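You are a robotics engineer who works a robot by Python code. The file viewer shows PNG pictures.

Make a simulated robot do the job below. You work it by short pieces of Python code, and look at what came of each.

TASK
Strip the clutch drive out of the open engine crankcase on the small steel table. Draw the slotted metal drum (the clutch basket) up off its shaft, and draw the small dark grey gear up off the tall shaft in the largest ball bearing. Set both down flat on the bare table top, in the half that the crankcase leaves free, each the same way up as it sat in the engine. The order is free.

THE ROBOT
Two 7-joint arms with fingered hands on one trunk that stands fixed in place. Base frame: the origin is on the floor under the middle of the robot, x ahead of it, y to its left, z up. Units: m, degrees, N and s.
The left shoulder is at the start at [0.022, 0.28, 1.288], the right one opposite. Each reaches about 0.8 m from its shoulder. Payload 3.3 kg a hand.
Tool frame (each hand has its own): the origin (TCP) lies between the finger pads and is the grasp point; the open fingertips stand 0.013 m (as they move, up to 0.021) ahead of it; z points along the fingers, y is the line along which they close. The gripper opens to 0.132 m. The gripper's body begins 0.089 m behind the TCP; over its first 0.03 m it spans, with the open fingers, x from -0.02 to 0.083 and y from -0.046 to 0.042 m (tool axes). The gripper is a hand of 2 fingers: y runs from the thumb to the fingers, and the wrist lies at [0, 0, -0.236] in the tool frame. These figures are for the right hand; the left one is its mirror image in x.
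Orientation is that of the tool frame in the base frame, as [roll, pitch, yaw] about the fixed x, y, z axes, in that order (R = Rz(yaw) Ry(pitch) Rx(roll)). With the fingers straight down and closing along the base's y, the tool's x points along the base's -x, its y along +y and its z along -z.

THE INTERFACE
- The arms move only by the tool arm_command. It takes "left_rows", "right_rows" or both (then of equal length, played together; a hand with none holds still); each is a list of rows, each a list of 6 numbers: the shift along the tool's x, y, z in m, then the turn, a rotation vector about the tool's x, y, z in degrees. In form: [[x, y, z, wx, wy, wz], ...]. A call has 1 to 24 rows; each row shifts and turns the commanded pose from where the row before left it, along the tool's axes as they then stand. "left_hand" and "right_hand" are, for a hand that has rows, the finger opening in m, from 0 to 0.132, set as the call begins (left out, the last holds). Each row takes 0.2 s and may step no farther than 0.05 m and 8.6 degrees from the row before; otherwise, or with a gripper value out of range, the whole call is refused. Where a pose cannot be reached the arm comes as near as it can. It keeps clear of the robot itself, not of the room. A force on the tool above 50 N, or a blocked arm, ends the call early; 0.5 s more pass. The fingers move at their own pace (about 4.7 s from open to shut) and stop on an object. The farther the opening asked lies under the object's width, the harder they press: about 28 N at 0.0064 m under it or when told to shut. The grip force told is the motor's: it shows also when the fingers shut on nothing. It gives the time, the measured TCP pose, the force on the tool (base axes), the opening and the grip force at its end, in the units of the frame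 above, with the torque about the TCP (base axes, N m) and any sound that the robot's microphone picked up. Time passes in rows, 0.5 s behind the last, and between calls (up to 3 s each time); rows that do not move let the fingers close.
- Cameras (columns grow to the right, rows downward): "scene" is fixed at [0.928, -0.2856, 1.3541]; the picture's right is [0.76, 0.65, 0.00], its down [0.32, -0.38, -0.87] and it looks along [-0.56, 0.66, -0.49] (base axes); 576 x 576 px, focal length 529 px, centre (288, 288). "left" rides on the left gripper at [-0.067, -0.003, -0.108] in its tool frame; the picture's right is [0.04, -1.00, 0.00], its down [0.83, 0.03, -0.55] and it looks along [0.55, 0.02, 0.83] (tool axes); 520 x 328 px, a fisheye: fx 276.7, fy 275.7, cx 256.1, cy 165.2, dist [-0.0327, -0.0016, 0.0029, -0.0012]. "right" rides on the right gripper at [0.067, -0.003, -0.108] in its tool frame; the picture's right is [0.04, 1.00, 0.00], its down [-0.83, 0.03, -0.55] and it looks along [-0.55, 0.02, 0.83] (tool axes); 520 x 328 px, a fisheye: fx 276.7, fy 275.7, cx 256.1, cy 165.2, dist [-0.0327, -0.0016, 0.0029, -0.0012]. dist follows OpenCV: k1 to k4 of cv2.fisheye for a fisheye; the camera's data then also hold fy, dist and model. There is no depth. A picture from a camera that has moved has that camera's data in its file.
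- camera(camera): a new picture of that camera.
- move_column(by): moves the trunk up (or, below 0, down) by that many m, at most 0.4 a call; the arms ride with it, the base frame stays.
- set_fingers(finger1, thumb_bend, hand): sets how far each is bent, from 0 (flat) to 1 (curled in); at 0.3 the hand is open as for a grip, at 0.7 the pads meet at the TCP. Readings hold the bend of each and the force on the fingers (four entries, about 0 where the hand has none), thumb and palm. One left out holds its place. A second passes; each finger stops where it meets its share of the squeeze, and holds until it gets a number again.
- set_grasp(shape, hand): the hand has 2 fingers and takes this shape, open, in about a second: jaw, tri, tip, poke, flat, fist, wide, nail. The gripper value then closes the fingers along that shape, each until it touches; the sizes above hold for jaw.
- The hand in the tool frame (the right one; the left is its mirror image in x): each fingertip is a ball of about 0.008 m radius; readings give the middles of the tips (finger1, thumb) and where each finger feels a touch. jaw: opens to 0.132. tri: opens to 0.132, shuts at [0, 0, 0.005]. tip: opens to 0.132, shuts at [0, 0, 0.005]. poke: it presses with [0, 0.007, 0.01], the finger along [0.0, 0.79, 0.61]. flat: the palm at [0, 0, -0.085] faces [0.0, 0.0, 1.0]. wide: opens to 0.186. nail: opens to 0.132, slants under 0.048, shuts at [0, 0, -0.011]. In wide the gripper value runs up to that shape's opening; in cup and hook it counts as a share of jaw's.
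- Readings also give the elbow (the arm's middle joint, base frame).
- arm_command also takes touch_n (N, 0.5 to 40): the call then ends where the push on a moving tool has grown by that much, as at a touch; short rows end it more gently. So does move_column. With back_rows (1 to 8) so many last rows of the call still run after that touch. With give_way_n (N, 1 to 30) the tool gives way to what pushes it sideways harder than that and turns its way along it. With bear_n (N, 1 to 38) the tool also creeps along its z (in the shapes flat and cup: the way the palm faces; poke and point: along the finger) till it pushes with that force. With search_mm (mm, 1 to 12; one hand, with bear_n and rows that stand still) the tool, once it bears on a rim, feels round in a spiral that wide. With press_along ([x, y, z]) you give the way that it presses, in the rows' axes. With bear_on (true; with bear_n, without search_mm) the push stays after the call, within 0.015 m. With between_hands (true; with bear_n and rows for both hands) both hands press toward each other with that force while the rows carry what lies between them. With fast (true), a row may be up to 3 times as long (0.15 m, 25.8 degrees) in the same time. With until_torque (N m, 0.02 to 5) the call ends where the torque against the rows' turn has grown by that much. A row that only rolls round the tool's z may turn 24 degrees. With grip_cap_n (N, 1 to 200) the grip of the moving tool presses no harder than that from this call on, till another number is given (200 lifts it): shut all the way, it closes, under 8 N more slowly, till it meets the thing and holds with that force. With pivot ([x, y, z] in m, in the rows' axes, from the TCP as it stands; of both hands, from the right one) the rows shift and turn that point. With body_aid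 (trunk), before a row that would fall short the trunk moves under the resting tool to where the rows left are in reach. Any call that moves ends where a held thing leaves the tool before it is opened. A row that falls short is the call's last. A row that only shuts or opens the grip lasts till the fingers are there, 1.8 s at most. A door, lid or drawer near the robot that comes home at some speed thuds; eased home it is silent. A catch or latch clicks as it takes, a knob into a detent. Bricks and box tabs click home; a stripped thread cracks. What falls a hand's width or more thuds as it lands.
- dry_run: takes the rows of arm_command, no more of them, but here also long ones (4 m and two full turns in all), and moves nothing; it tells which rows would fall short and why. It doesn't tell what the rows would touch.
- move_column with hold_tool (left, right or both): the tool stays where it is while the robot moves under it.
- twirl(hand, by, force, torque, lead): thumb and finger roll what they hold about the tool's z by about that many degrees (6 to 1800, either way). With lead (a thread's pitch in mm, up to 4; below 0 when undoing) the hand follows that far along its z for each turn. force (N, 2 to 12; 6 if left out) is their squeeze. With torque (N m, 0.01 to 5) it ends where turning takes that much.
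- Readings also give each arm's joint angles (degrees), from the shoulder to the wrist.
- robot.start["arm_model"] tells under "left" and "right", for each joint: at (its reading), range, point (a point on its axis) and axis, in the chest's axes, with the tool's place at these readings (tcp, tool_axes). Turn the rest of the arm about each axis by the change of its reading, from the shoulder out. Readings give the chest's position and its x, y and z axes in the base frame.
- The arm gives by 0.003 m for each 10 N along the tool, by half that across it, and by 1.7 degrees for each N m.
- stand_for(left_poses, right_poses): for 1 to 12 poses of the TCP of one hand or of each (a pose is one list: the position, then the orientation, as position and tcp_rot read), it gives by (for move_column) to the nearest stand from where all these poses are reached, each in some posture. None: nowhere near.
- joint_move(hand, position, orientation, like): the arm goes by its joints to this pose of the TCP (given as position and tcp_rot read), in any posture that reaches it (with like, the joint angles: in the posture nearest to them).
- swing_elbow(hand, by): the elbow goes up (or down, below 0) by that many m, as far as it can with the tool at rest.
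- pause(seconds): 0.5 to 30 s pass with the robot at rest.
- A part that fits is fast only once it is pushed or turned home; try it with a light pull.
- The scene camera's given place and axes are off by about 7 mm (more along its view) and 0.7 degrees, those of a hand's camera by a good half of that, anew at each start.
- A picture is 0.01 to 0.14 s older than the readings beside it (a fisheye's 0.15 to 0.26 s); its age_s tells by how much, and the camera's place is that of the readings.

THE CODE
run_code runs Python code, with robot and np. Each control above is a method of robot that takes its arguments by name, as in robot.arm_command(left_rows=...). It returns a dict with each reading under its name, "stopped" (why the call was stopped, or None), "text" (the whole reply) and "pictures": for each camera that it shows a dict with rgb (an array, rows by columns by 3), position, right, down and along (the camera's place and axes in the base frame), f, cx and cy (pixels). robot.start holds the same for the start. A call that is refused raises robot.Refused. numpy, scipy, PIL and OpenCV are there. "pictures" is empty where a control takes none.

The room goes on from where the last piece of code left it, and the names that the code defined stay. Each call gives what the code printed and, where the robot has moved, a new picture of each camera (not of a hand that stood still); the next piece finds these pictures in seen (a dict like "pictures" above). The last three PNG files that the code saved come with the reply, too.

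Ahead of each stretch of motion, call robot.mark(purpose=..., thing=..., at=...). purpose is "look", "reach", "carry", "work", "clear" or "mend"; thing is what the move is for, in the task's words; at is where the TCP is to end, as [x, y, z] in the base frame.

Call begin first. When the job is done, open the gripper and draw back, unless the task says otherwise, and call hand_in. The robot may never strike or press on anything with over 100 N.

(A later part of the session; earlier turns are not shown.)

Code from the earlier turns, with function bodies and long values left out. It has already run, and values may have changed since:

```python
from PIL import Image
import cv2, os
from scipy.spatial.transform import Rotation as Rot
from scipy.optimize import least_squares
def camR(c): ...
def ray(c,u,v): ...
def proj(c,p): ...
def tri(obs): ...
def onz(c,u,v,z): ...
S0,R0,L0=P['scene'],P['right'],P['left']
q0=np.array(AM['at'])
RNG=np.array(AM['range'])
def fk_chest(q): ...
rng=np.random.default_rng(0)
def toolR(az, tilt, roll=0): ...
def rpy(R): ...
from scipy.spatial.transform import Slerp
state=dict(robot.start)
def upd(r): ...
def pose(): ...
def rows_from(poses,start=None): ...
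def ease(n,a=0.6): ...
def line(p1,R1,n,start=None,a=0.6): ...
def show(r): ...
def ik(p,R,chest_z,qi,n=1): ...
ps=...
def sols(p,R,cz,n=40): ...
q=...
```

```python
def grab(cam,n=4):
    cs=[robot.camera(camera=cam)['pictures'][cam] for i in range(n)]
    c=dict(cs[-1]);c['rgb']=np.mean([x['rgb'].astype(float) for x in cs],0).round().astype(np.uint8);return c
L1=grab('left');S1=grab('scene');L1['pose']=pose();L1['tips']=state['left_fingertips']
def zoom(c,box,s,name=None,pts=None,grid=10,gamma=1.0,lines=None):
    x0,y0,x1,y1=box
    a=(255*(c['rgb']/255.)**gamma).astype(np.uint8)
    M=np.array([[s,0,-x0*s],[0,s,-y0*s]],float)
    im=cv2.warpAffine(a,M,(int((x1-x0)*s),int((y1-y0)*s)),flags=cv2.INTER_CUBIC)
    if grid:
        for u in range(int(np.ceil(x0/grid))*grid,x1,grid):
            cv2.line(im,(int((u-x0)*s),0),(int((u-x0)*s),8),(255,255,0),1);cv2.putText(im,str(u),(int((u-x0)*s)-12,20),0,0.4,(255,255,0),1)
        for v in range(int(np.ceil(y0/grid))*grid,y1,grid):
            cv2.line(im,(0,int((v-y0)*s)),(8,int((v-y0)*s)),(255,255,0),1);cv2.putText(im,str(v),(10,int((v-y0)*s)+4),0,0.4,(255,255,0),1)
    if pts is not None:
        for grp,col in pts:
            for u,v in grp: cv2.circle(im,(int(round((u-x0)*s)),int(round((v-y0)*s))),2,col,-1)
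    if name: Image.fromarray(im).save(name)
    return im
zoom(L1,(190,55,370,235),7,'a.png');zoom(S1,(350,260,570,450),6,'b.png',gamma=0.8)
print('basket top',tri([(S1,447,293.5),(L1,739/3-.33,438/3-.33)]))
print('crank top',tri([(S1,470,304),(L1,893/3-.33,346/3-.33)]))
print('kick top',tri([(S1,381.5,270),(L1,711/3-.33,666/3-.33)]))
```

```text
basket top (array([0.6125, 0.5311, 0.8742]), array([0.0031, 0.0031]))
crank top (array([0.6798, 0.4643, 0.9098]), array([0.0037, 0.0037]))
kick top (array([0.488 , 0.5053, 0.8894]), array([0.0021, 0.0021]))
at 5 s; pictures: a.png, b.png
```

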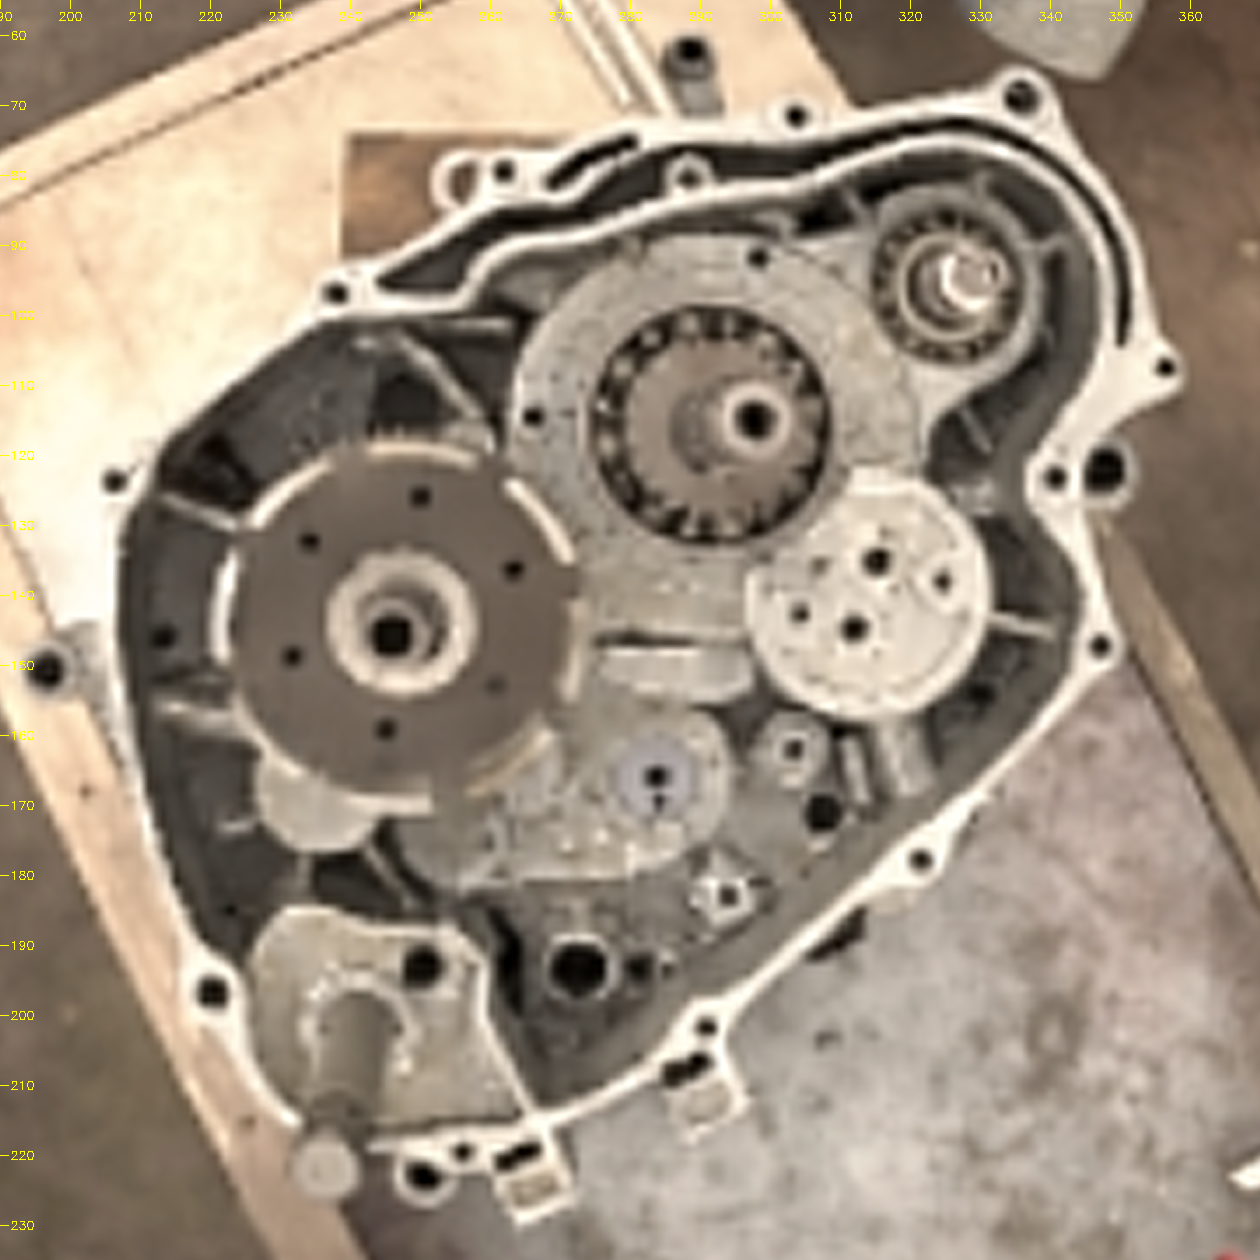

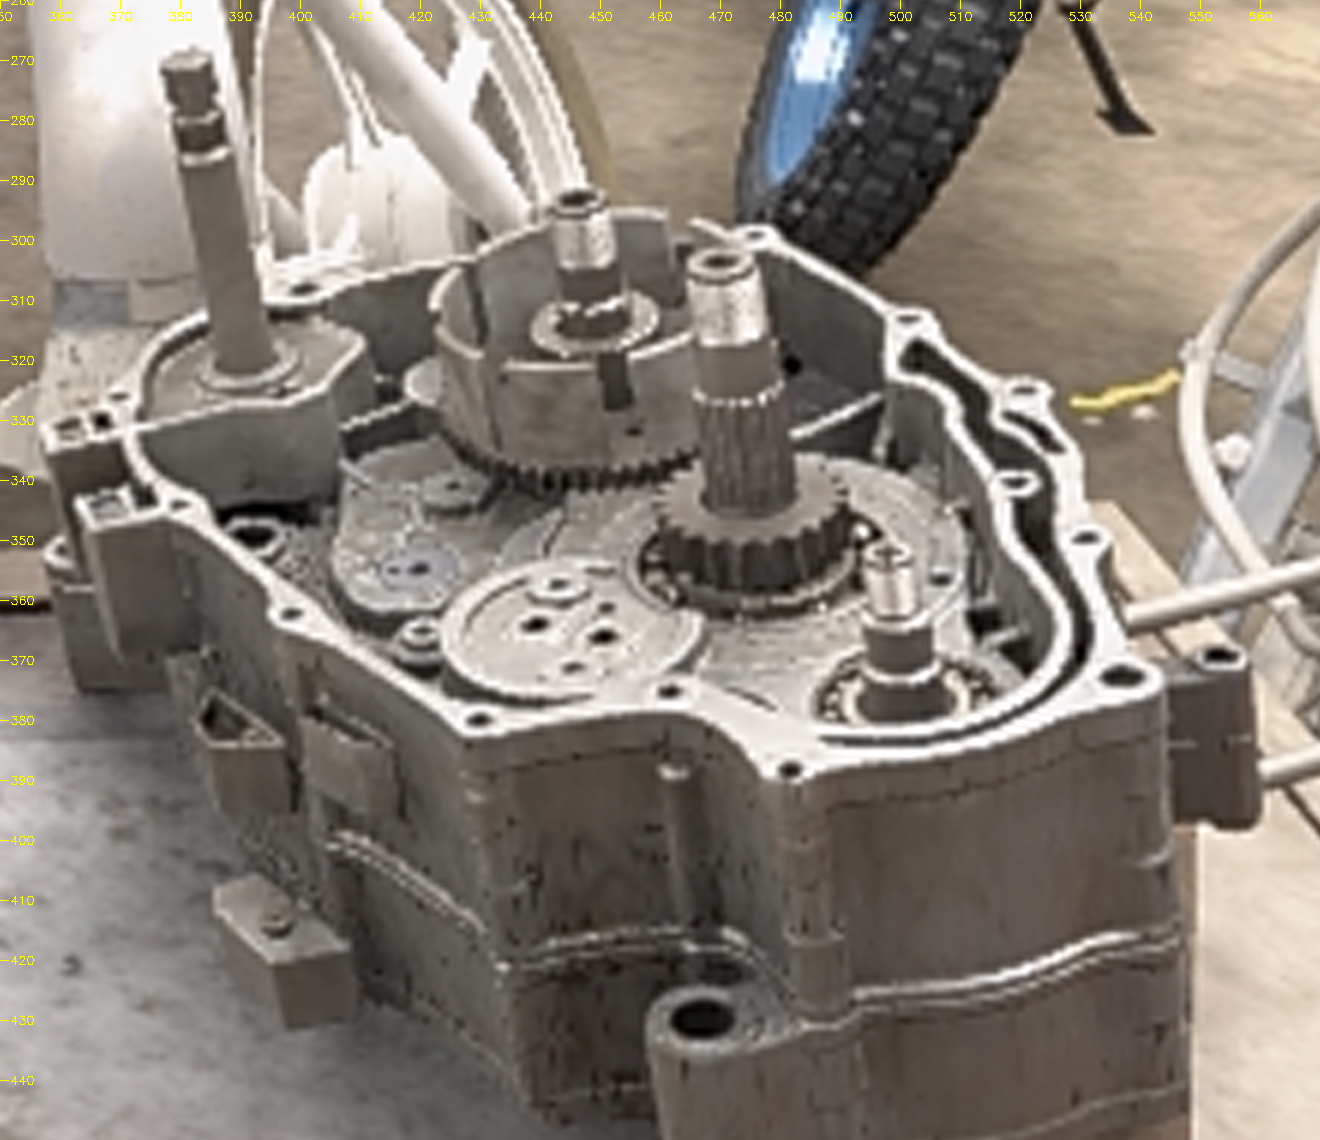

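```python
def zl(x,y): return (190+x/7,55+y/7)
def zs(x,y): return (350+x/6,260+y/6)
OBS={
 'h1':dict(L1=zl(212,993),S=zs(303,290)),
 'h2':dict(L1=zl(114,481),S=zs(756,235)),
 'h3':dict(L1=zl(337,293),S=zs(907,319)),
 'h4':dict(L1=zl(504,172),S=zs(1025,390)),
 'h5':dict(L1=zl(689,180),S=zs(1016,483)),
 'h6':dict(L1=zl(796,116),S=zs(1086,538)),
 'h7':dict(L1=zl(1021,98),S=zs(1122,677)),
 'h8':dict(L1=zl(1165,367),S=zs(790,769)),
 'h9':dict(L1=zl(1056,477),S=zs(669,691)),
 'h10':dict(L1=zl(1100,646),S=zs(479,720)),
 'h11':dict(L1=zl(921,860),S=zs(290,613)),
 'h12':dict(L1=zl(706,1027),S=zs(179,505)),
 'h13':dict(L1=zl(463,1152),S=zs(120,397)),
 'btop':dict(L1=zl(390,636),S=zs(578,200)),
 'ctop':dict(L1=zl(753,419),S=zs(720,263)),
 'ktop':dict(L1=zl(326,1168),S=zs(187,62)),
 'stop':dict(L1=zl(976,275),S=zs(888,553)),
 'p1':dict(L1=zl(877,561),S=zs(602,636)),
 'p2':dict(L1=zl(853,628),S=zs(537,624)),
 'p3':dict(L1=zl(942,581),S=zs(573,668)),
 'p4':dict(L1=zl(800,613),S=zs(558,585)),
 'q1':dict(L1=zl(657,776),S=zs(419,569)),
 'q2':dict(L1=zl(758,258),S=zs(940,579)),
 'lug1':dict(L1=zl(1104,470),S=zs(702,1017)),
 'lug2':dict(L1=zl(690,50),S=zs(1219,655)),
 'hub':dict(L1=zl(402,621),S=zs(594,322)),
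 'gear':dict(L1=zl(712,425),S=zs(752,498)),
}
CAM=dict(S=S1,L1=L1,L0=L0,R0=R0)
PT={}
for k,o in OBS.items():
    PT[k],e=tri([(CAM[c],*uv) for c,uv in o.items()]);print(k,PT[k],e)
H=np.array([PT['h%d'%i] for i in range(1,14)]);hc=H.mean(0);n=np.linalg.svd(H-hc)[2][2];n*=np.sign(n[2])
print(n,np.degrees(np.arccos(n[2])),np.degrees(np.arctan2(-n[1],-n[0])),(H-hc)@n)
for k in PT: 
    if k[0]!='h' or k=='hub': print(k,round((PT[k]-hc)@n,4))
qn=np.array([66,18,8,50,0,-80,90.])
for cz in (1.0,1.04,1.08,1.12):
  print(cz)
  for p,R in (([0.60,0.52,0.96],toolR(20,35)),([0.62,0.535,0.835],toolR(20,30)),([0.70,0.47,0.825],toolR(17,40)),([0.67,0.46,0.94],toolR(17,40)),([0.52,0.30,0.70],toolR(5,20))):
    q,e,pts=ik(p,R,cz,qn);print('  ',p,q.round(0),round(e,2),pts[3])
```

```text
h1 [0.5121 0.5573 0.7894] [0.0032 0.0032]
h2 [0.6366 0.622  0.8309] [0.0039 0.0039]
h3 [0.7004 0.5776 0.8468] [0.0044 0.0044]
h4 [0.7443 0.5448 0.8569] [0.0038 0.0038]
h5 [0.7583 0.4973 0.8565] [0.0033 0.0033]
h6 [0.7835 0.4748 0.8628] [0.0037 0.0037]
h7 [0.8105 0.4173 0.8658] [0.0033 0.0033]
h8 [0.7561 0.3563 0.8457] [0.003 0.003]
h9 [0.7171 0.3772 0.8364] [0.0032 0.0032]
h10 [0.6792 0.3501 0.8233] [0.0028 0.0028]
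h11 [0.6086 0.3793 0.8054] [0.003 0.003]
h12 [0.5469 0.4217 0.7905] [0.0026 0.0026]
h13 [0.4914 0.476  0.7782] [0.0022 0.0022]
btop [0.6117 0.5312 0.8742] [0.0036 0.0036]
ctop [0.6799 0.464  0.9103] [0.0037 0.0037]
ktop [0.4875 0.5054 0.8885] [0.0022 0.0022]
stop [0.7505 0.4184 0.8733] [0.003 0.003]
p1 [0.6838 0.4163 0.8139] [0.0033 0.0033]
p2 [0.6648 0.4169 0.808 ] [0.0031 0.0031]
p3 [0.6843 0.3971 0.8146] [0.0031 0.0031]
p4 [0.6631 0.4327 0.8117] [0.0033 0.0033]
q1 [0.6116 0.4559 0.7788] [0.0032 0.0032]
q2 [0.7514 0.4733 0.8344] [0.0035 0.0035]
lug1 [0.7506 0.3486 0.7658] [0.0026 0.0026]
lug2 [0.8163 0.5101 0.8202] [0.0039 0.0039]
hub [0.6224 0.534  0.8339] [0.004 0.004]
gear [0.6989 0.4718 0.8374] [0.0037 0.0037]
[-0.2774 -0.0706  0.9582] 16.63211468349414 14.28633195200037 [-0.0008 -0.      0.0006  0.0004 -0.0005  0.0001 -0.0004 -0.0003  0.0001
  0.      0.0004  0.0003  0.    ]
btop 0.0548
ctop 0.0751
ktop 0.1047
stop 0.0234
p1 -0.0149
p2 -0.0153
p3 -0.013
p4 -0.0125
q1 -0.0313
q2 -0.0181
lug1 -0.0748
lug2 -0.0523
hub 0.0129
gear -0.0005
1.0
   [0.6, 0.52, 0.96] [  78.   22.    7.   60.   -2. -103.   88.] 0.0 [0.2907 0.3907 0.9718]
   [0.62, 0.535, 0.835] [ 70.  22.  10.  48.  -2. -89.  87.] 0.0 [0.283  0.3919 0.9327]
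   [0.7, 0.47, 0.825] [ 74.  15.   3.  33.   1. -68.  91.] 0.0 [0.2997 0.3554 0.9504]
   [0.67, 0.46, 0.94] [ 80.  15.   1.  48.   0. -88.  92.] 0.0 [0.3029 0.3569 0.9781]
   [0.52, 0.3, 0.7] [  35.    2.    0.   94.    1. -108.   93.] 0.0 [0.211  0.2903 0.7778]
1.04
   [0.6, 0.52, 0.96] [  71.   21.   10.   65.   -1. -102.   88.] 0.0 [0.286  0.388  0.9779]
   [0.62, 0.535, 0.835] [ 65.  21.  12.  49.  -2. -86.  87.] 0.0 [0.277  0.3892 0.9495]
   [0.7, 0.47, 0.825] [ 71.  15.   4.  32.   1. -63.  91.] 0.0 [0.2962 0.3544 0.9725]
   [0.67, 0.46, 0.94] [ 73.  15.   3.  53.   1. -86.  92.] 0.0 [0.2986 0.356  0.9855]
   [0.52, 0.3, 0.7] [  31.    2.    0.   91.    1. -102.   93.] 0.0 [0.1956 0.2893 0.8056]
1.08
   [0.6, 0.52, 0.96] [ 65.  20.  12.  68.  -1. -99.  87.] 0.0 [0.2785 0.3843 0.988 ]
   [0.62, 0.535, 0.835] [ 61.  20.  14.  48.  -2. -81.  87.] 0.0 [0.2707 0.3869 0.9712]
   [0.7, 0.47, 0.825] [ 69.  14.   5.  27.   1. -56.  91.] 0.0 [0.2942 0.3536 1.0043]
   [0.67, 0.46, 0.94] [ 68.  15.   5.  55.   1. -83.  91.] 0.0 [0.2921 0.3543 0.9978]
   [0.52, 0.3, 0.7] [ 28.   2.   0.  87.   1. -94.  93.] 0.0 [0.1831 0.2884 0.8368]
1.12
   [0.6, 0.52, 0.96] [ 59.  19.  14.  70.  -1. -95.  87.] 0.0 [0.2694 0.3801 1.002 ]
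   [0.62, 0.535, 0.835] [ 58.  20.  14.  45.  -2. -75.  88.] 0.0 [0.2653 0.3853 0.9982]
   [0.7, 0.47, 0.825] [ 72.  15.   3.  12.  -0. -44.  93.] 1.22 [0.298  0.3548 1.0608]
   [0.67, 0.46, 0.94] [ 63.  14.   6.  56.   1. -79.  91.] 0.0 [0.2845 0.3522 1.0147]
   [0.52, 0.3, 0.7] [ 26.   2.   0.  81.   1. -87.  93.] 0.0 [0.1741 0.2878 0.8711]
at 5 s; pictures: none, as the robot has not moved
```

```python
robot.mark(purpose="reach",thing="clutch basket",at=[0.56,0.487,0.98])
r=upd(robot.move_column(by=-0.23));show(r);print(r['right_position'],r['chest axes'])
L2=grab('left');S2=grab('scene');L2['pose']=pose();L2['tips']=state['left_fingertips']
zoom(L2,(150,0,330,180),7,'a.png');zoom(L2,(270,0,450,180),7,'b.png');zoom(L2,(160,130,420,290),5,'c.png')
```

```text
stopped None
time 8.4
left_position [0.5586, 0.4896, 0.9814]
left_tcp_rot [-179.9, 40.1, -160.0]
left_contact_force [0.3, 0.5, -0.4]
left_torque [-0.02, -0.02, 0.02]
left_finger_gap 0.1319
left_finger_force 0.1
left_finger forces [0.0, 0.0, 0.0, 0.1, 0.0, 0.0]
left_fingertips [[-0.0002, 0.0741, 0.0048], [-0.0002, -0.0743, 0.0051]]
left_joint angles [62.9, 25.9, -1.5, 93.8, 29.1, -115.9, 71.8]
left_elbow [0.2771, 0.406, 0.9418]
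chest position [0.0215, 0.002, 1.0561]
[0.2831, 0.0162, 0.8962] [[0.9962, -0.0002, -0.0867], [0.0, 1.0, -0.0019], [0.0867, 0.0019, 0.9962]]
at 8 s; pictures: scene, right, left, a.png, b.png, c.png
```

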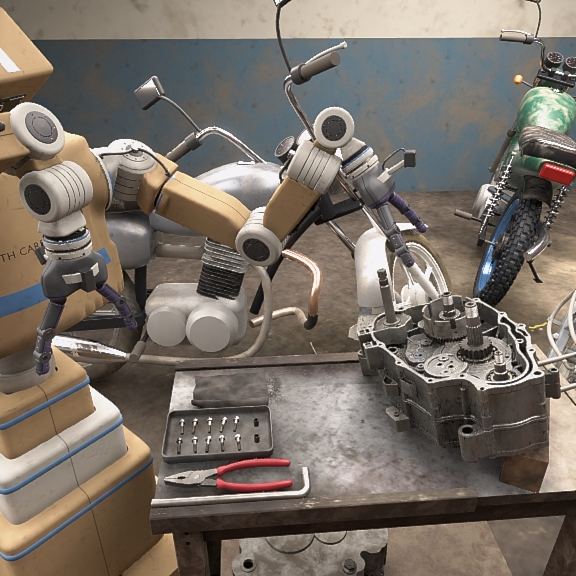

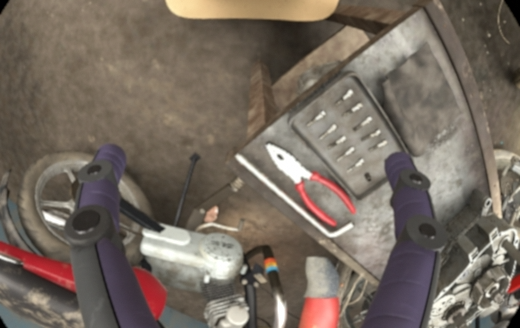

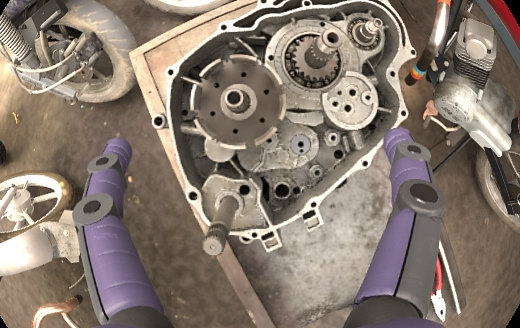

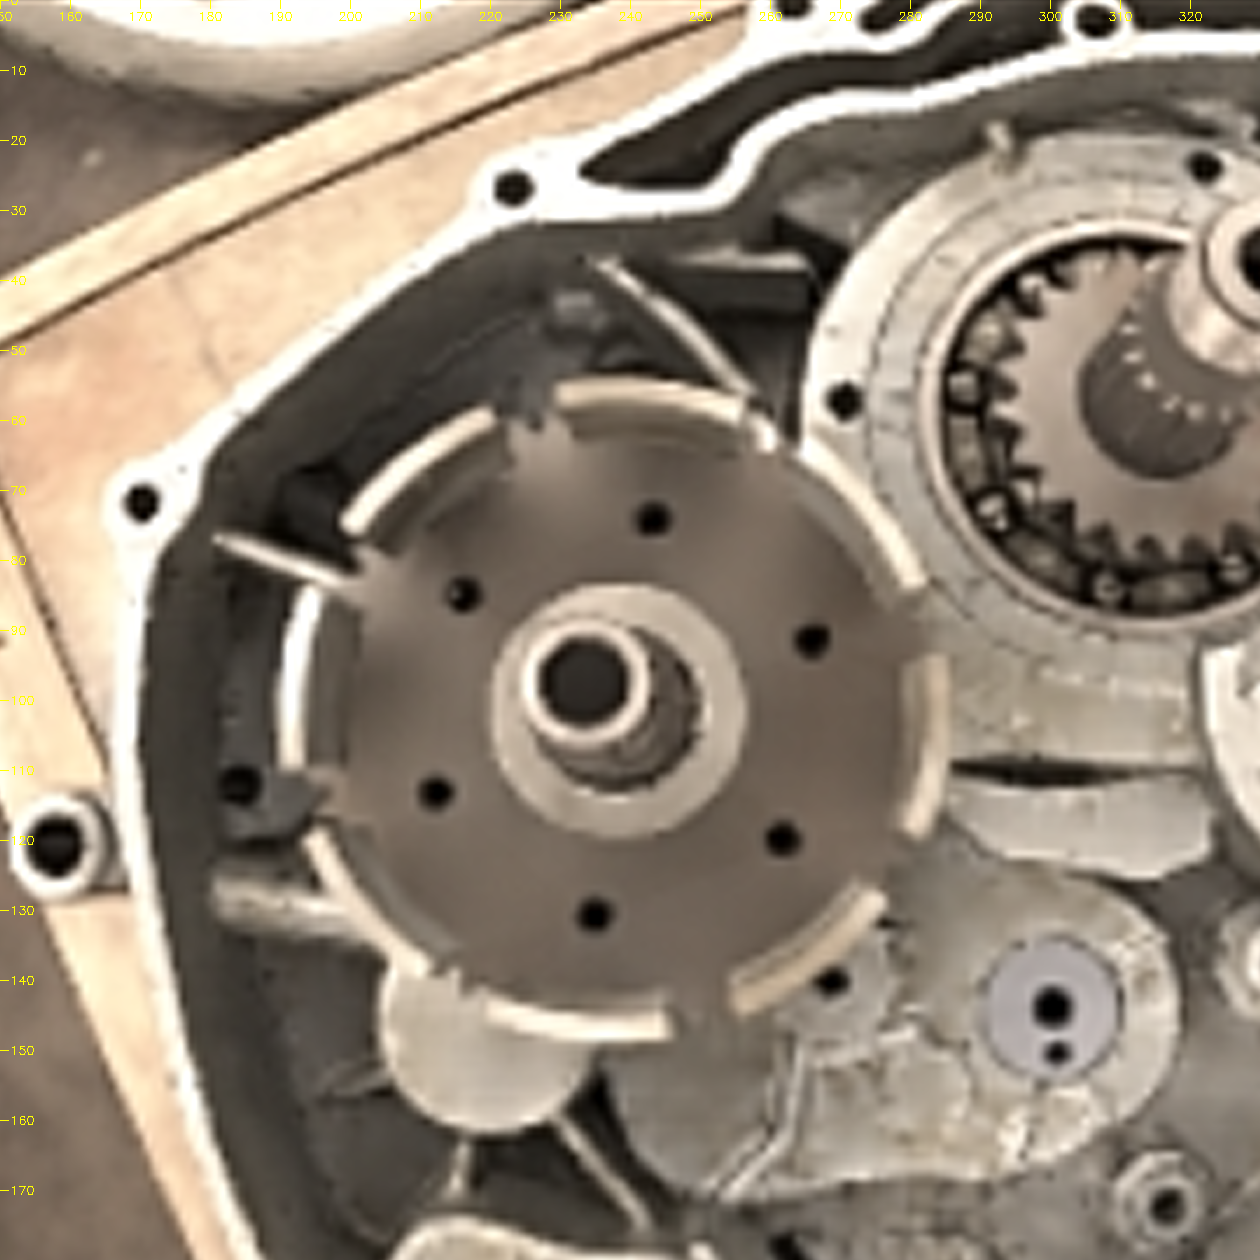

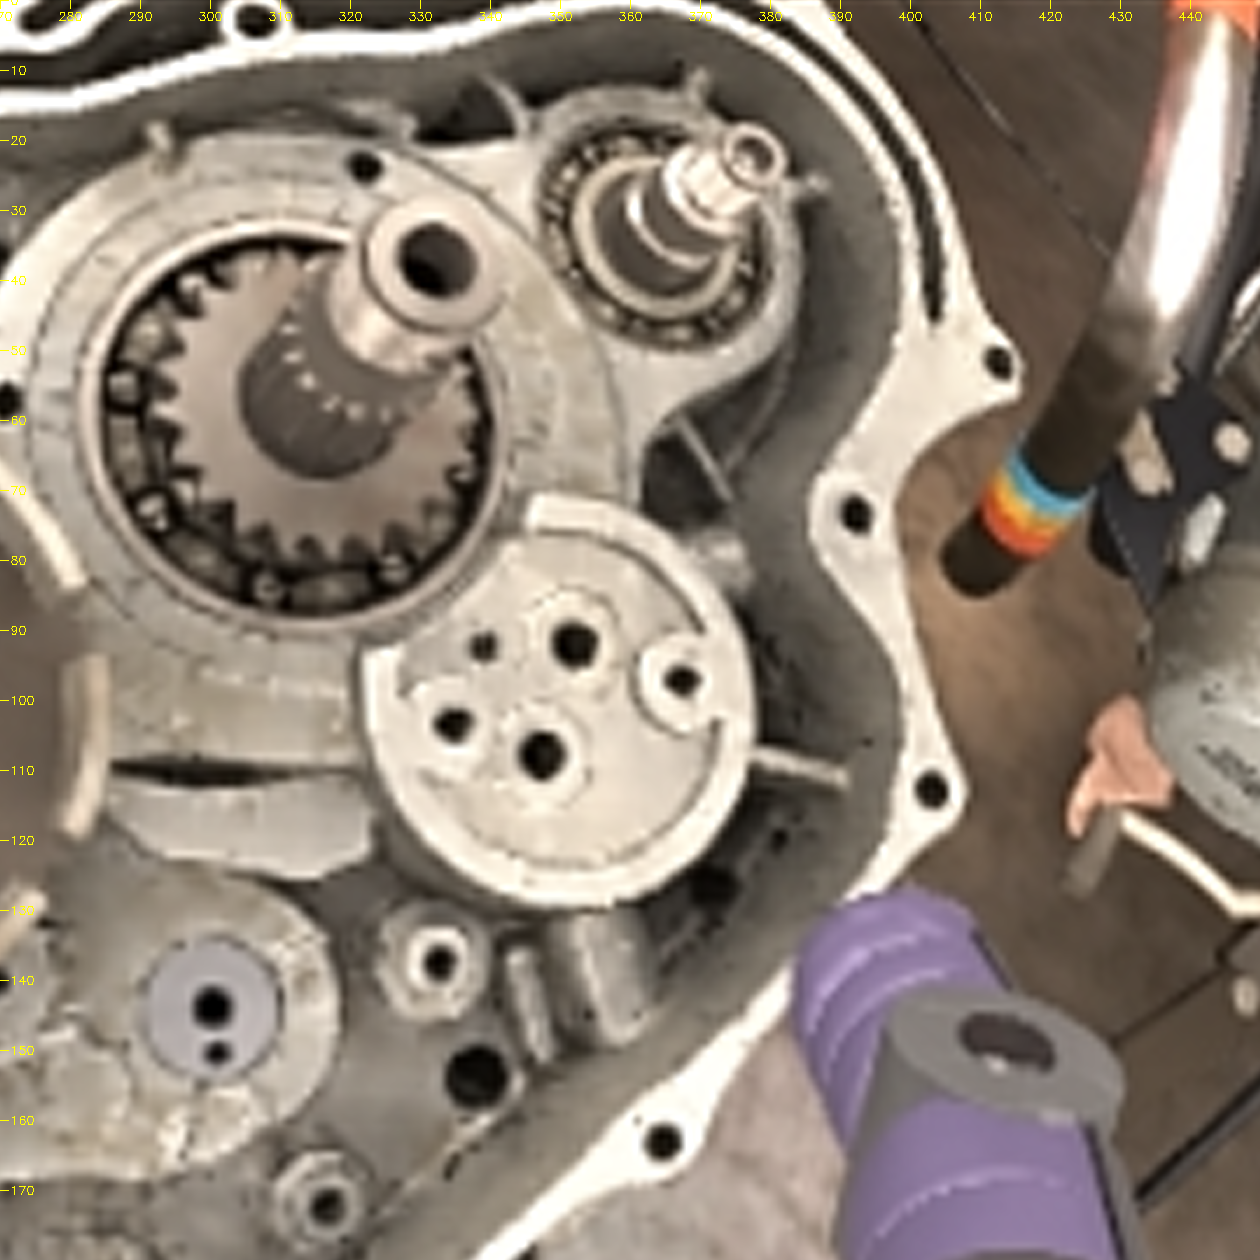

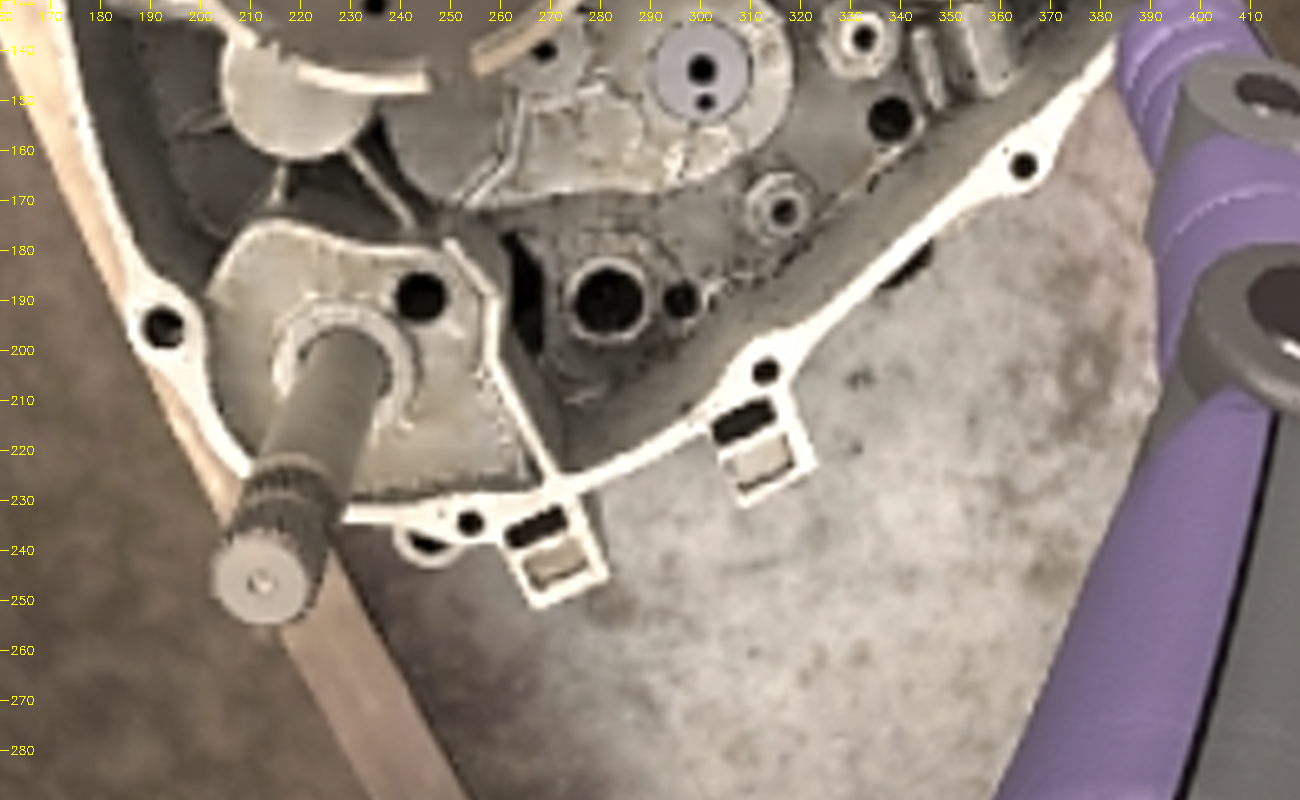

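```python
R2=grab('right')
def tipsb(p,R,t): return np.array(t)@R.T+p
tb=tipsb(*L2['pose'],L2['tips'])
def sph(c,p,r):
    d=p-c['position'];d/=np.linalg.norm(d);a=np.cross(d,[0.3,0.5,0.1]);a/=np.linalg.norm(a);b=np.cross(d,a)
    th=np.linspace(0,2*np.pi,24);return proj(c,p+r*(np.outer(np.cos(th),a)+np.outer(np.sin(th),b)))
g=[(proj(L2,tb),(255,0,0))]+[(sph(L2,p,0.008),(0,255,0)) for p in tb]
print(proj(L2,tb))
a=zoom(L2,(85,120,155,190),9,pts=g);b=zoom(L2,(365,110,435,180),9,pts=g)
Image.fromarray(np.hstack([a,b])).save('a.png')
ims=[]
p0=np.array(robot.start['left_position']);Rr0=Rot.from_euler('xyz',robot.start['left_tcp_rot'],degrees=True).as_matrix()
L0['pose']=(p0,Rr0)
def rp(s): return np.array(s['right_position']),Rot.from_euler('xyz',s['right_tcp_rot'],degrees=True).as_matrix()
R0['pose']=rp(robot.start);R2['pose']=rp(state)
TIPS=[(S0,tipsb(p0,Rr0,robot.start['left_fingertips'])),(S1,tipsb(*L1['pose'],L1['tips'])),(S2,tb),(S0,tipsb(*R0['pose'],robot.start['right_fingertips'])),(S2,tipsb(*R2['pose'],state['right_fingertips']))]
for c,t in TIPS:
    col=[]
    for p in t:
        u,v=proj(c,p)[0];print(round(u,1),round(v,1),int(u)-12,int(v)-12)
        col.append(zoom(c,(int(u)-12,int(v)-12,int(u)+14,int(v)+14),10,pts=[([(u,v)],(255,0,0)),(sph(c,p,0.008),(0,255,0))],grid=0,gamma=0.7))
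    ims.append(np.vstack(col))
Image.fromarray(np.hstack(ims)).save('b.png')
Image.fromarray(np.vstack([np.hstack([zoom(L0,(320,0,370,50),8),zoom(L1,(325,240,375,290),8),zoom(S1,(230,405,280,455),8)]),np.hstack([zoom(R0,(315,90,365,140),8),zoom(R2,(345,150,395,200),8),zoom(L0,(195,0,245,50),8)])])).save('c.png')
print(L2['pose'][1].T@(L2['position']-L2['pose'][0]),L1['pose'][1].T@(L1['position']-L1['pose'][0]),Rr0.T@(L0['position']-p0))
```

```text
[[117.3409 158.8557]
 [396.9662 148.4703]]
342.2 92.8 330 80
284.1 106.3 272 94
443.9 94.0 431 81
432.0 111.4 420 99
425.6 224.6 413 212
412.8 258.5 400 246
109.9 181.8 97 169
2.4 212.0 -10 199
132.7 322.0 120 309
44.6 366.2 32 354
[-0.0683 -0.0028 -0.1089] [-0.0668 -0.002  -0.1091] [-0.0685 -0.0044 -0.1091]
at 8 s; pictures: a.png, b.png, c.png
```

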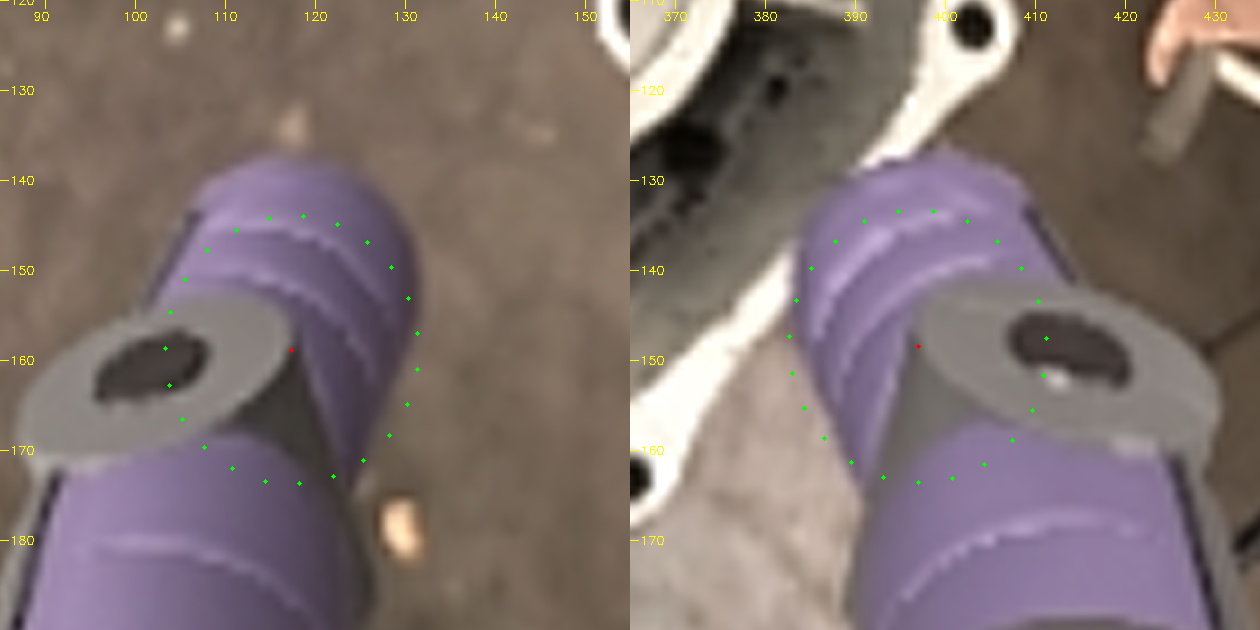

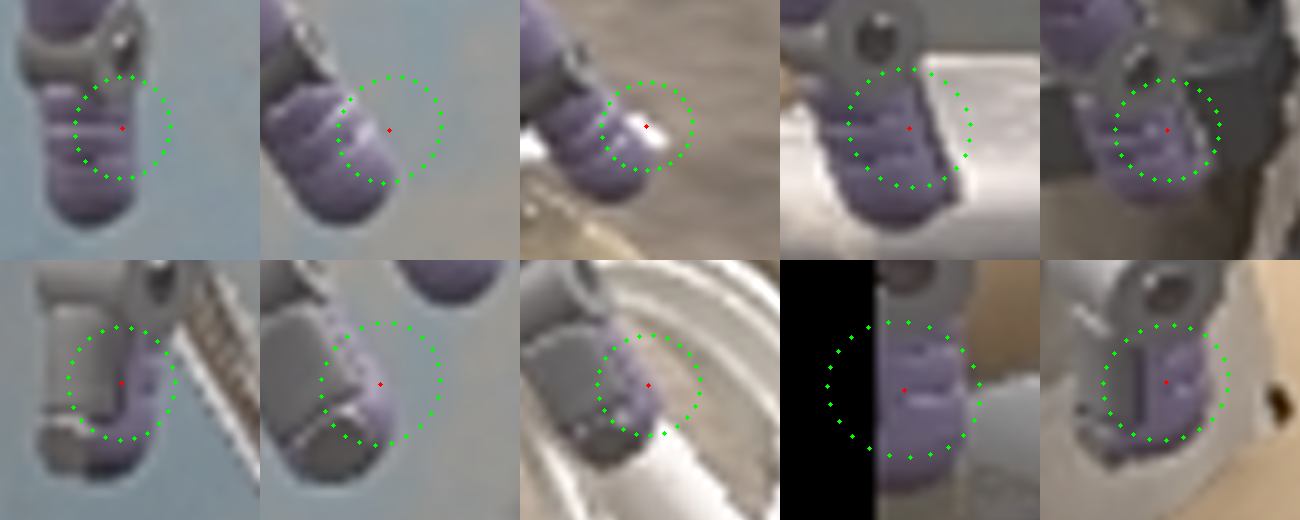

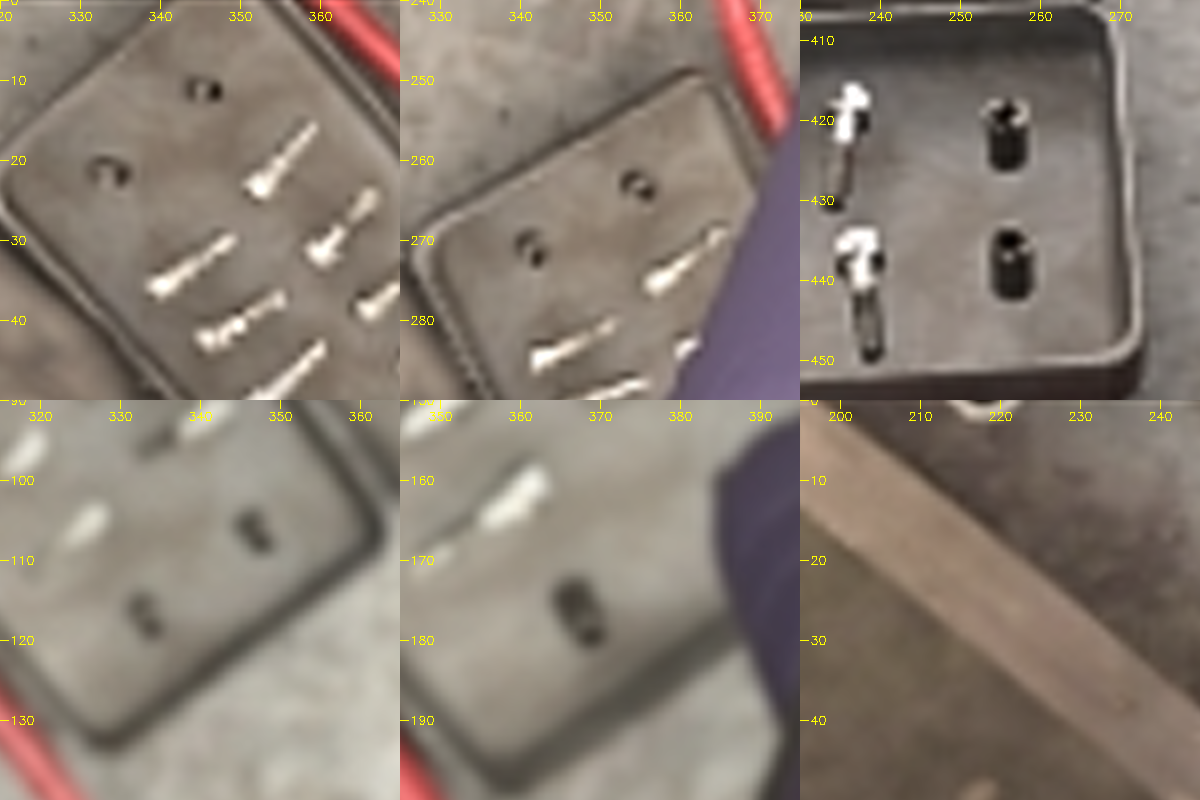

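```python
za=lambda x,y:(150+x/7,y/7);zb=lambda x,y:(270+x/7,y/7);zc=lambda x,y:(160+x/5,130+y/5)
for k,uv in dict(h1=zc(163,328),h2=za(142,502),h3=za(513,188),h5=zb(256,19),h8=zb(998,361),h9=zb(856,514),h10=zb(931,790),h11=zb(663,1142),h12=zc(765,371),h13=zc(470,523),
  btop=za(584,681),ctop=zb(437,261),ktop=zc(262,582),stop=zb(753,155),p1=zb(575,645),p2=zb(542,754),p3=zb(681,680),p4=zb(453,724),q1=zb(212,1006),q2=zb(365,166),hub=za(619,710),gear=zb(323,397)).items(): OBS[k]['L2']=uv
for i,(a,b) in enumerate(zip([(420,496),(514,570),(495,685),(386,729),(292,656),(310,541)],[(653,519),(812,640),(782,838),(594,915),(436,792),(463,594)])): OBS['f%d'%i]=dict(L1=zl(*a),L2=za(*b))
OBS['q3']=dict(L1=zl(533,416),L2=za(845,401))
OBS['lug3']=dict(L1=zl(46,671),L2=za(57,845))
OBS['d1']=dict(L0=(333.8,21.7),L1=(341.3,271),S=(255.8,422),R0=(346.8,106.5))
OBS['d2']=dict(L0=(345.5,11.2),L1=(354.7,263.2),S=(256.4,438.2),R0=(333.2,117.2),R2=(367.6,176.4))
CAM=dict(S=S1,L1=L1,L0=L0,R0=R0,L2=L2,R2=R2)
TU=[[(338.8,98.2),(281,111.2)],[(439,98.8),(428.3,115.5)],[(421.7,228.2),(408.8,262)],[(108.5,186.2),(2.3,215.8)],[(131.5,325),(42.3,368.8)]]
TZ=[Rr0[:,2],L1['pose'][1][:,2],L2['pose'][1][:,2],R0['pose'][1][:,2],R2['pose'][1][:,2]]
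def adj(c,e,e2=None):
    c=dict(c);R=camR(c);c['position']=c['position']+R@e[:3]*1e-3;R=R@Rot.from_rotvec(e[3:6],degrees=True).as_matrix()
    if e2 is not None: c['position']=c['position']+e2[:3]*1e-3;R=Rot.from_rotvec(e2[3:],degrees=True).as_matrix()@R
    c['right'],c['down'],c['along']=R.T;return c
def BA():
    global PT,CC,ERR
    keys=list(OBS);cams=list(CAM)
    for k in keys:
        if k not in PT: PT[k]=tri([(CAM[c],*uv) for c,uv in OBS[k].items()])[0]
    n0=19+6*len(cams)
    def un(x):
        E=dict(S=x[:6],L=x[6:12],R=x[12:18]);return E,{c:adj(CAM[c],E[c[0]],x[19+6*i:25+6*i]) for i,c in enumerate(cams)},x[n0:].reshape(-1,3)
    idx={c:[i for i,k in enumerate(keys) if c in OBS[k]] for c in cams};uv={c:np.array([OBS[keys[i]][c] for i in idx[c]]) for c in cams}
    def f(x):
        E,C,X=un(x);r=[x[:6]/[5,5,9,.5,.5,.5],x[6:12]/[2.5,2.5,4,.3,.3,.3],x[12:18]/[2.5,2.5,4,.3,.3,.3],[x[18]/1.5],(x[19:n0].reshape(-1,6)/[.7,.7,.7,.07,.07,.07]).ravel()]
        for c in cams: r.append(((proj(C[c],X[idx[c]])-uv[c])/0.3).ravel())
        for (c,t),u,z in zip(TIPS,TU,TZ): r.append(((proj(C['S'],t+z*x[18]*1e-3)-u)/0.8).ravel())
        r.append(((proj(adj(L2,E['L']),tb+TZ[2]*x[18]*1e-3)-[(117.3,152.3),(397.5,142)])/1.5).ravel())
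        return np.concatenate(r)
    s=least_squares(f,np.r_[np.zeros(n0),np.ravel([PT[k] for k in keys])],x_scale='jac',loss='soft_l1',f_scale=2)
    ERR,CC,X=un(s.x);PT=dict(zip(keys,X));print('rms',np.sqrt(np.mean(s.fun**2)),np.abs(s.fun).max(),ERR,s.x[18]);print(s.x[19:n0].reshape(-1,6))
    cov=np.linalg.inv(s.jac.T@s.jac);sd=np.sqrt(np.diag(cov))[n0:].reshape(-1,3);return dict(zip(keys,sd))
sd=BA()
def frame():
    global hc,n,F
    H=np.array([PT['h%d'%i] for i in range(1,14)]);hc=H.mean(0);n=np.linalg.svd(H-hc)[2][2];n*=np.sign(n[2])
    print('n',n,np.degrees(np.arccos(n[2])),np.degrees(np.arctan2(-n[1],-n[0])),((H-hc)@n*1000).round(1))
    ey=np.cross(n,[0,0,1]);ey/=np.linalg.norm(ey);F=np.c_[np.cross(ey,n),ey,n]
frame();print(F)
for k in PT: print(k,PT[k],((PT[k]-hc)@F*1000).round(1),(sd[k]*1000).round(1))
```

```text
rms 0.46624616246894107 3.2635628070768994 {'S': array([ 1.831 ,  2.1188, -5.2948,  0.4397,  0.1607,  0.0452]), 'L': array([-1.0681,  2.7996,  0.2038,  0.0715,  0.3191, -0.0512]), 'R': array([-0.4196, -1.0364,  1.5778,  0.1797,  0.1059,  0.1087])} 0.641359143158188
[[ 0.0573 -0.0126 -0.0202  0.0065  0.0045 -0.0031]
 [ 1.0001  0.3047  0.3563  0.0153 -0.0657 -0.0176]
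 [-0.1072  0.0763 -0.0215  0.0094  0.012  -0.0041]
 [-0.0857  0.2954  0.064   0.0319  0.0064  0.0129]
 [-0.2442 -0.1871  0.085  -0.0317  0.0191  0.0156]
 [ 0.0473 -0.3325 -0.1481 -0.0239  0.0032 -0.0147]]
n [-0.2635 -0.0762  0.9616] 15.919851390382282 16.12455922544929 [-0.3 -0.1  0.3  0.2 -0.5  0.2 -0.  -0.2  0.1 -0.   0.3 -0.1  0.2]
[[ 0.9238 -0.2777 -0.2635]
 [ 0.2671  0.9607 -0.0762]
 [ 0.2743  0.      0.9616]]
h1 [0.5157 0.5555 0.7987] [-133.1  130.9   -0.3] [1.1 1.2 1.8]
h2 [0.6388 0.6201 0.8378] [  8.6 158.8  -0.1] [1.1 1.3 1.6]
h3 [0.7023 0.5772 0.8522] [59.7 99.9  0.3] [1.1 1.2 1.4]
h4 [0.7463 0.5445 0.8616] [94.3 56.2  0.2] [1.1 1.2 1.4]
h5 [0.7605 0.4974 0.8609] [94.5  7.1 -0.5] [1.1 1.1 1.4]
h6 [0.7855 0.4748 0.8667] [113.3 -21.6   0.2] [1.1 1.2 1.4]
h7 [0.8127 0.4173 0.8694] [123.7 -84.4  -0. ] [1.1 1.2 1.4]
h8 [0.7579 0.3568 0.8494] [  51.5 -127.3   -0.2] [1.  1.1 1.4]
h9 [0.7188 0.3777 0.8407] [ 18.6 -96.3   0.1] [1.  1.  1.4]
h10 [0.681  0.3507 0.828 ] [ -27.1 -111.7   -0. ] [1.  1.  1.4]
h11 [0.6106 0.3797 0.8114] [-88.8 -64.3   0.3] [1.  1.  1.4]
h12 [0.5492 0.422  0.7975] [-138.1   -6.6   -0.1] [1.  1.  1.5]
h13 [0.4947 0.4751 0.7871] [-177.2   59.4    0.2] [1.1 1.1 1.6]
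btop [0.614  0.5305 0.8809] [-26.4  79.6  54.8] [1.  1.  1.4]
ctop [0.6817 0.4641 0.9152] [27.8 -3.  74.9] [0.9 0.9 1.2]
ktop [0.4904 0.5047 0.8967] [-143.1   89.1  104.5] [0.9 0.9 1.5]
stop [0.7527 0.4169 0.8785] [ 70.8 -68.   24.6] [1.  1.  1.3]
p1 [0.6856 0.4166 0.8191] [ -7.7 -49.8 -14.9] [1.1 1.  1.4]
p2 [0.6667 0.4169 0.8137] [-26.5 -44.2 -15.1] [1.  1.  1.4]
p3 [0.6861 0.3973 0.8199] [-12.1 -68.4 -12.8] [1.  1.  1.4]
p4 [0.6649 0.4331 0.817 ] [-22.9 -28.1 -12.7] [1.  1.  1.4]
q1 [0.6138 0.4558 0.7856] [-72.7   7.8 -31.2] [1.1 1.  1.5]
q2 [0.7533 0.4732 0.8389] [ 75.5 -14.1 -18. ] [1.1 1.1 1.4]
lug1 [0.7525 0.3486 0.7706] [  22.7 -133.7  -73.9] [1.2 1.2 1.6]
lug2 [0.8184 0.5097 0.8244] [141.4   2.8 -51.9] [1.2 1.3 1.5]
hub [0.6245 0.533  0.8405] [-27.1  79.   13. ] [1.  1.1 1.5]
gear [0.7009 0.4702 0.8434] [27.5 -2.5  0.4] [1.  1.  1.4]
f0 [0.6619 0.5413 0.8263] [  5.7  76.7 -11.2] [1.7 1.3 3.6]
f1 [0.6508 0.5112 0.8221] [-13.7  50.8 -10. ] [1.7 1.1 4.1]
f2 [0.6206 0.5066 0.8121] [-45.6  54.7 -11.3] [1.7 1.1 5.7]
f3 [0.6002 0.5314 0.8088] [-58.7  84.3 -11. ] [1.5 1.4 6.3]
f4 [0.6112 0.562  0.813 ] [-39.2 110.6 -12.2] [1.4 1.6 4.7]
f5 [0.6407 0.5659 0.8265] [ -7.2 106.2  -7.3] [1.5 1.5 3.7]
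q3 [0.6942 0.5192 0.8228] [ 28.7  46.4 -21.4] [1.8 1.2 3.3]
lug3 [0.5887 0.6344 0.7869] [-47.9 186.4 -36.8] [1.3 2.1 4.3]
d1 [0.4193 0.2263 0.6699] [-345.4 -158.6  -73.7] [1.3 1.1 1.9]
d2 [0.4479 0.198  0.67  ] [-326.5 -193.7  -78.9] [1.3 1.  1.8]
at 8 s; pictures: none, as the robot has not moved
```

```python
def W(x,y,z): return hc+F@np.array([x,y,z])*1e-3
def Cc(p): return (np.array(p)-hc)@F*1000
def onpl(c,u,v,h):
    o,d=ray(c,u,v);return o+d*((hc+n*h*1e-3-o)@n)/(d@n)
def circ(cx,cy,z,r,N=60): return np.array([W(cx+r*np.cos(t),cy+r*np.sin(t),z) for t in np.linspace(0,2*np.pi,N,endpoint=False)])
ends=[za(*a) for a in [(555,396),(745,411),(805,449),(916,585),(936,655),(917,835),(875,895),(735,1000),(668,1026),(487,1013),(425,975),(313,835),(292,768),(309,590),(349,528),(493,416)]]
for h in (14,18,22,26):
    X=np.array([Cc(onpl(CC['L2'],*e,h)) for e in ends])[:,:2]
    s=least_squares(lambda x:np.hypot(*(X-x[:2]).T)-x[2],[-27,79,45]);print(h,s.x,s.fun.std())
print(np.degrees(np.arctan2(*(X-s.x[:2]).T[::-1])).round(0).reshape(-1,2))
BX,BY,GX,GY=-26.8,79.3,27.7,-2.8
mod=[(circ(BX,BY,18,47),(255,0,0)),(circ(BX,BY,-15,47),(0,255,0)),(circ(BX,BY,-21,49),(0,255,255)),(circ(GX,GY,0,25.5,40),(255,0,0)),(circ(GX,GY,-16,25.5,40),(0,255,0))]
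zoom(CC['S'],(410,280,510,370),13,'a.png',pts=[(proj(CC['S'],m),c) for m,c in mod],gamma=0.7)
def ortho(c,h,box=(-190,140,-140,200),s=3.5):
    xs=np.arange(box[1],box[0],-1/s);ys=np.arange(box[3],box[2],-1/s);Y,X=np.meshgrid(ys,xs)
    p=hc+(np.c_[X.ravel(),Y.ravel(),np.full(X.size,h)]*1e-3)@F.T;uv=proj(c,p).astype(np.float32)
    im=cv2.remap(c['rgb'],uv[:,0].reshape(X.shape),uv[:,1].reshape(X.shape),cv2.INTER_CUBIC)
    for x in range(box[0]//20*20,box[1],20): cv2.putText(im,'-'+str(x).replace('-','m'),(0,int((box[1]-x)*s)+4),0,0.4,(255,255,0),1)
    for y in range(box[2]//20*20,box[3],20): cv2.putText(im,'|'+str(y),(int((box[3]-y)*s)-2,10),0,0.4,(255,255,0),1)
    return im
Image.fromarray(ortho(CC['L2'],0)).save('b.png')
zoom(S2,(280,100,450,290),7,'c.png',gamma=0.8)
```

```text
14 [-26.5708  80.503   48.2995] 0.4168033802868645
18 [-26.8468  80.1097  47.6164] 0.4109086087499198
22 [-27.1228  79.7163  46.9333] 0.4050138372129879
26 [-27.3988  79.323   46.2502] 0.3991190656760663
[[  11.  -23.]
 [ -35.  -67.]
 [ -80. -111.]
 [-124. -155.]
 [-168.  160.]
 [ 147.  114.]
 [ 101.   69.]
 [  56.   23.]]
at 8 s; pictures: a.png, b.png, c.png
```

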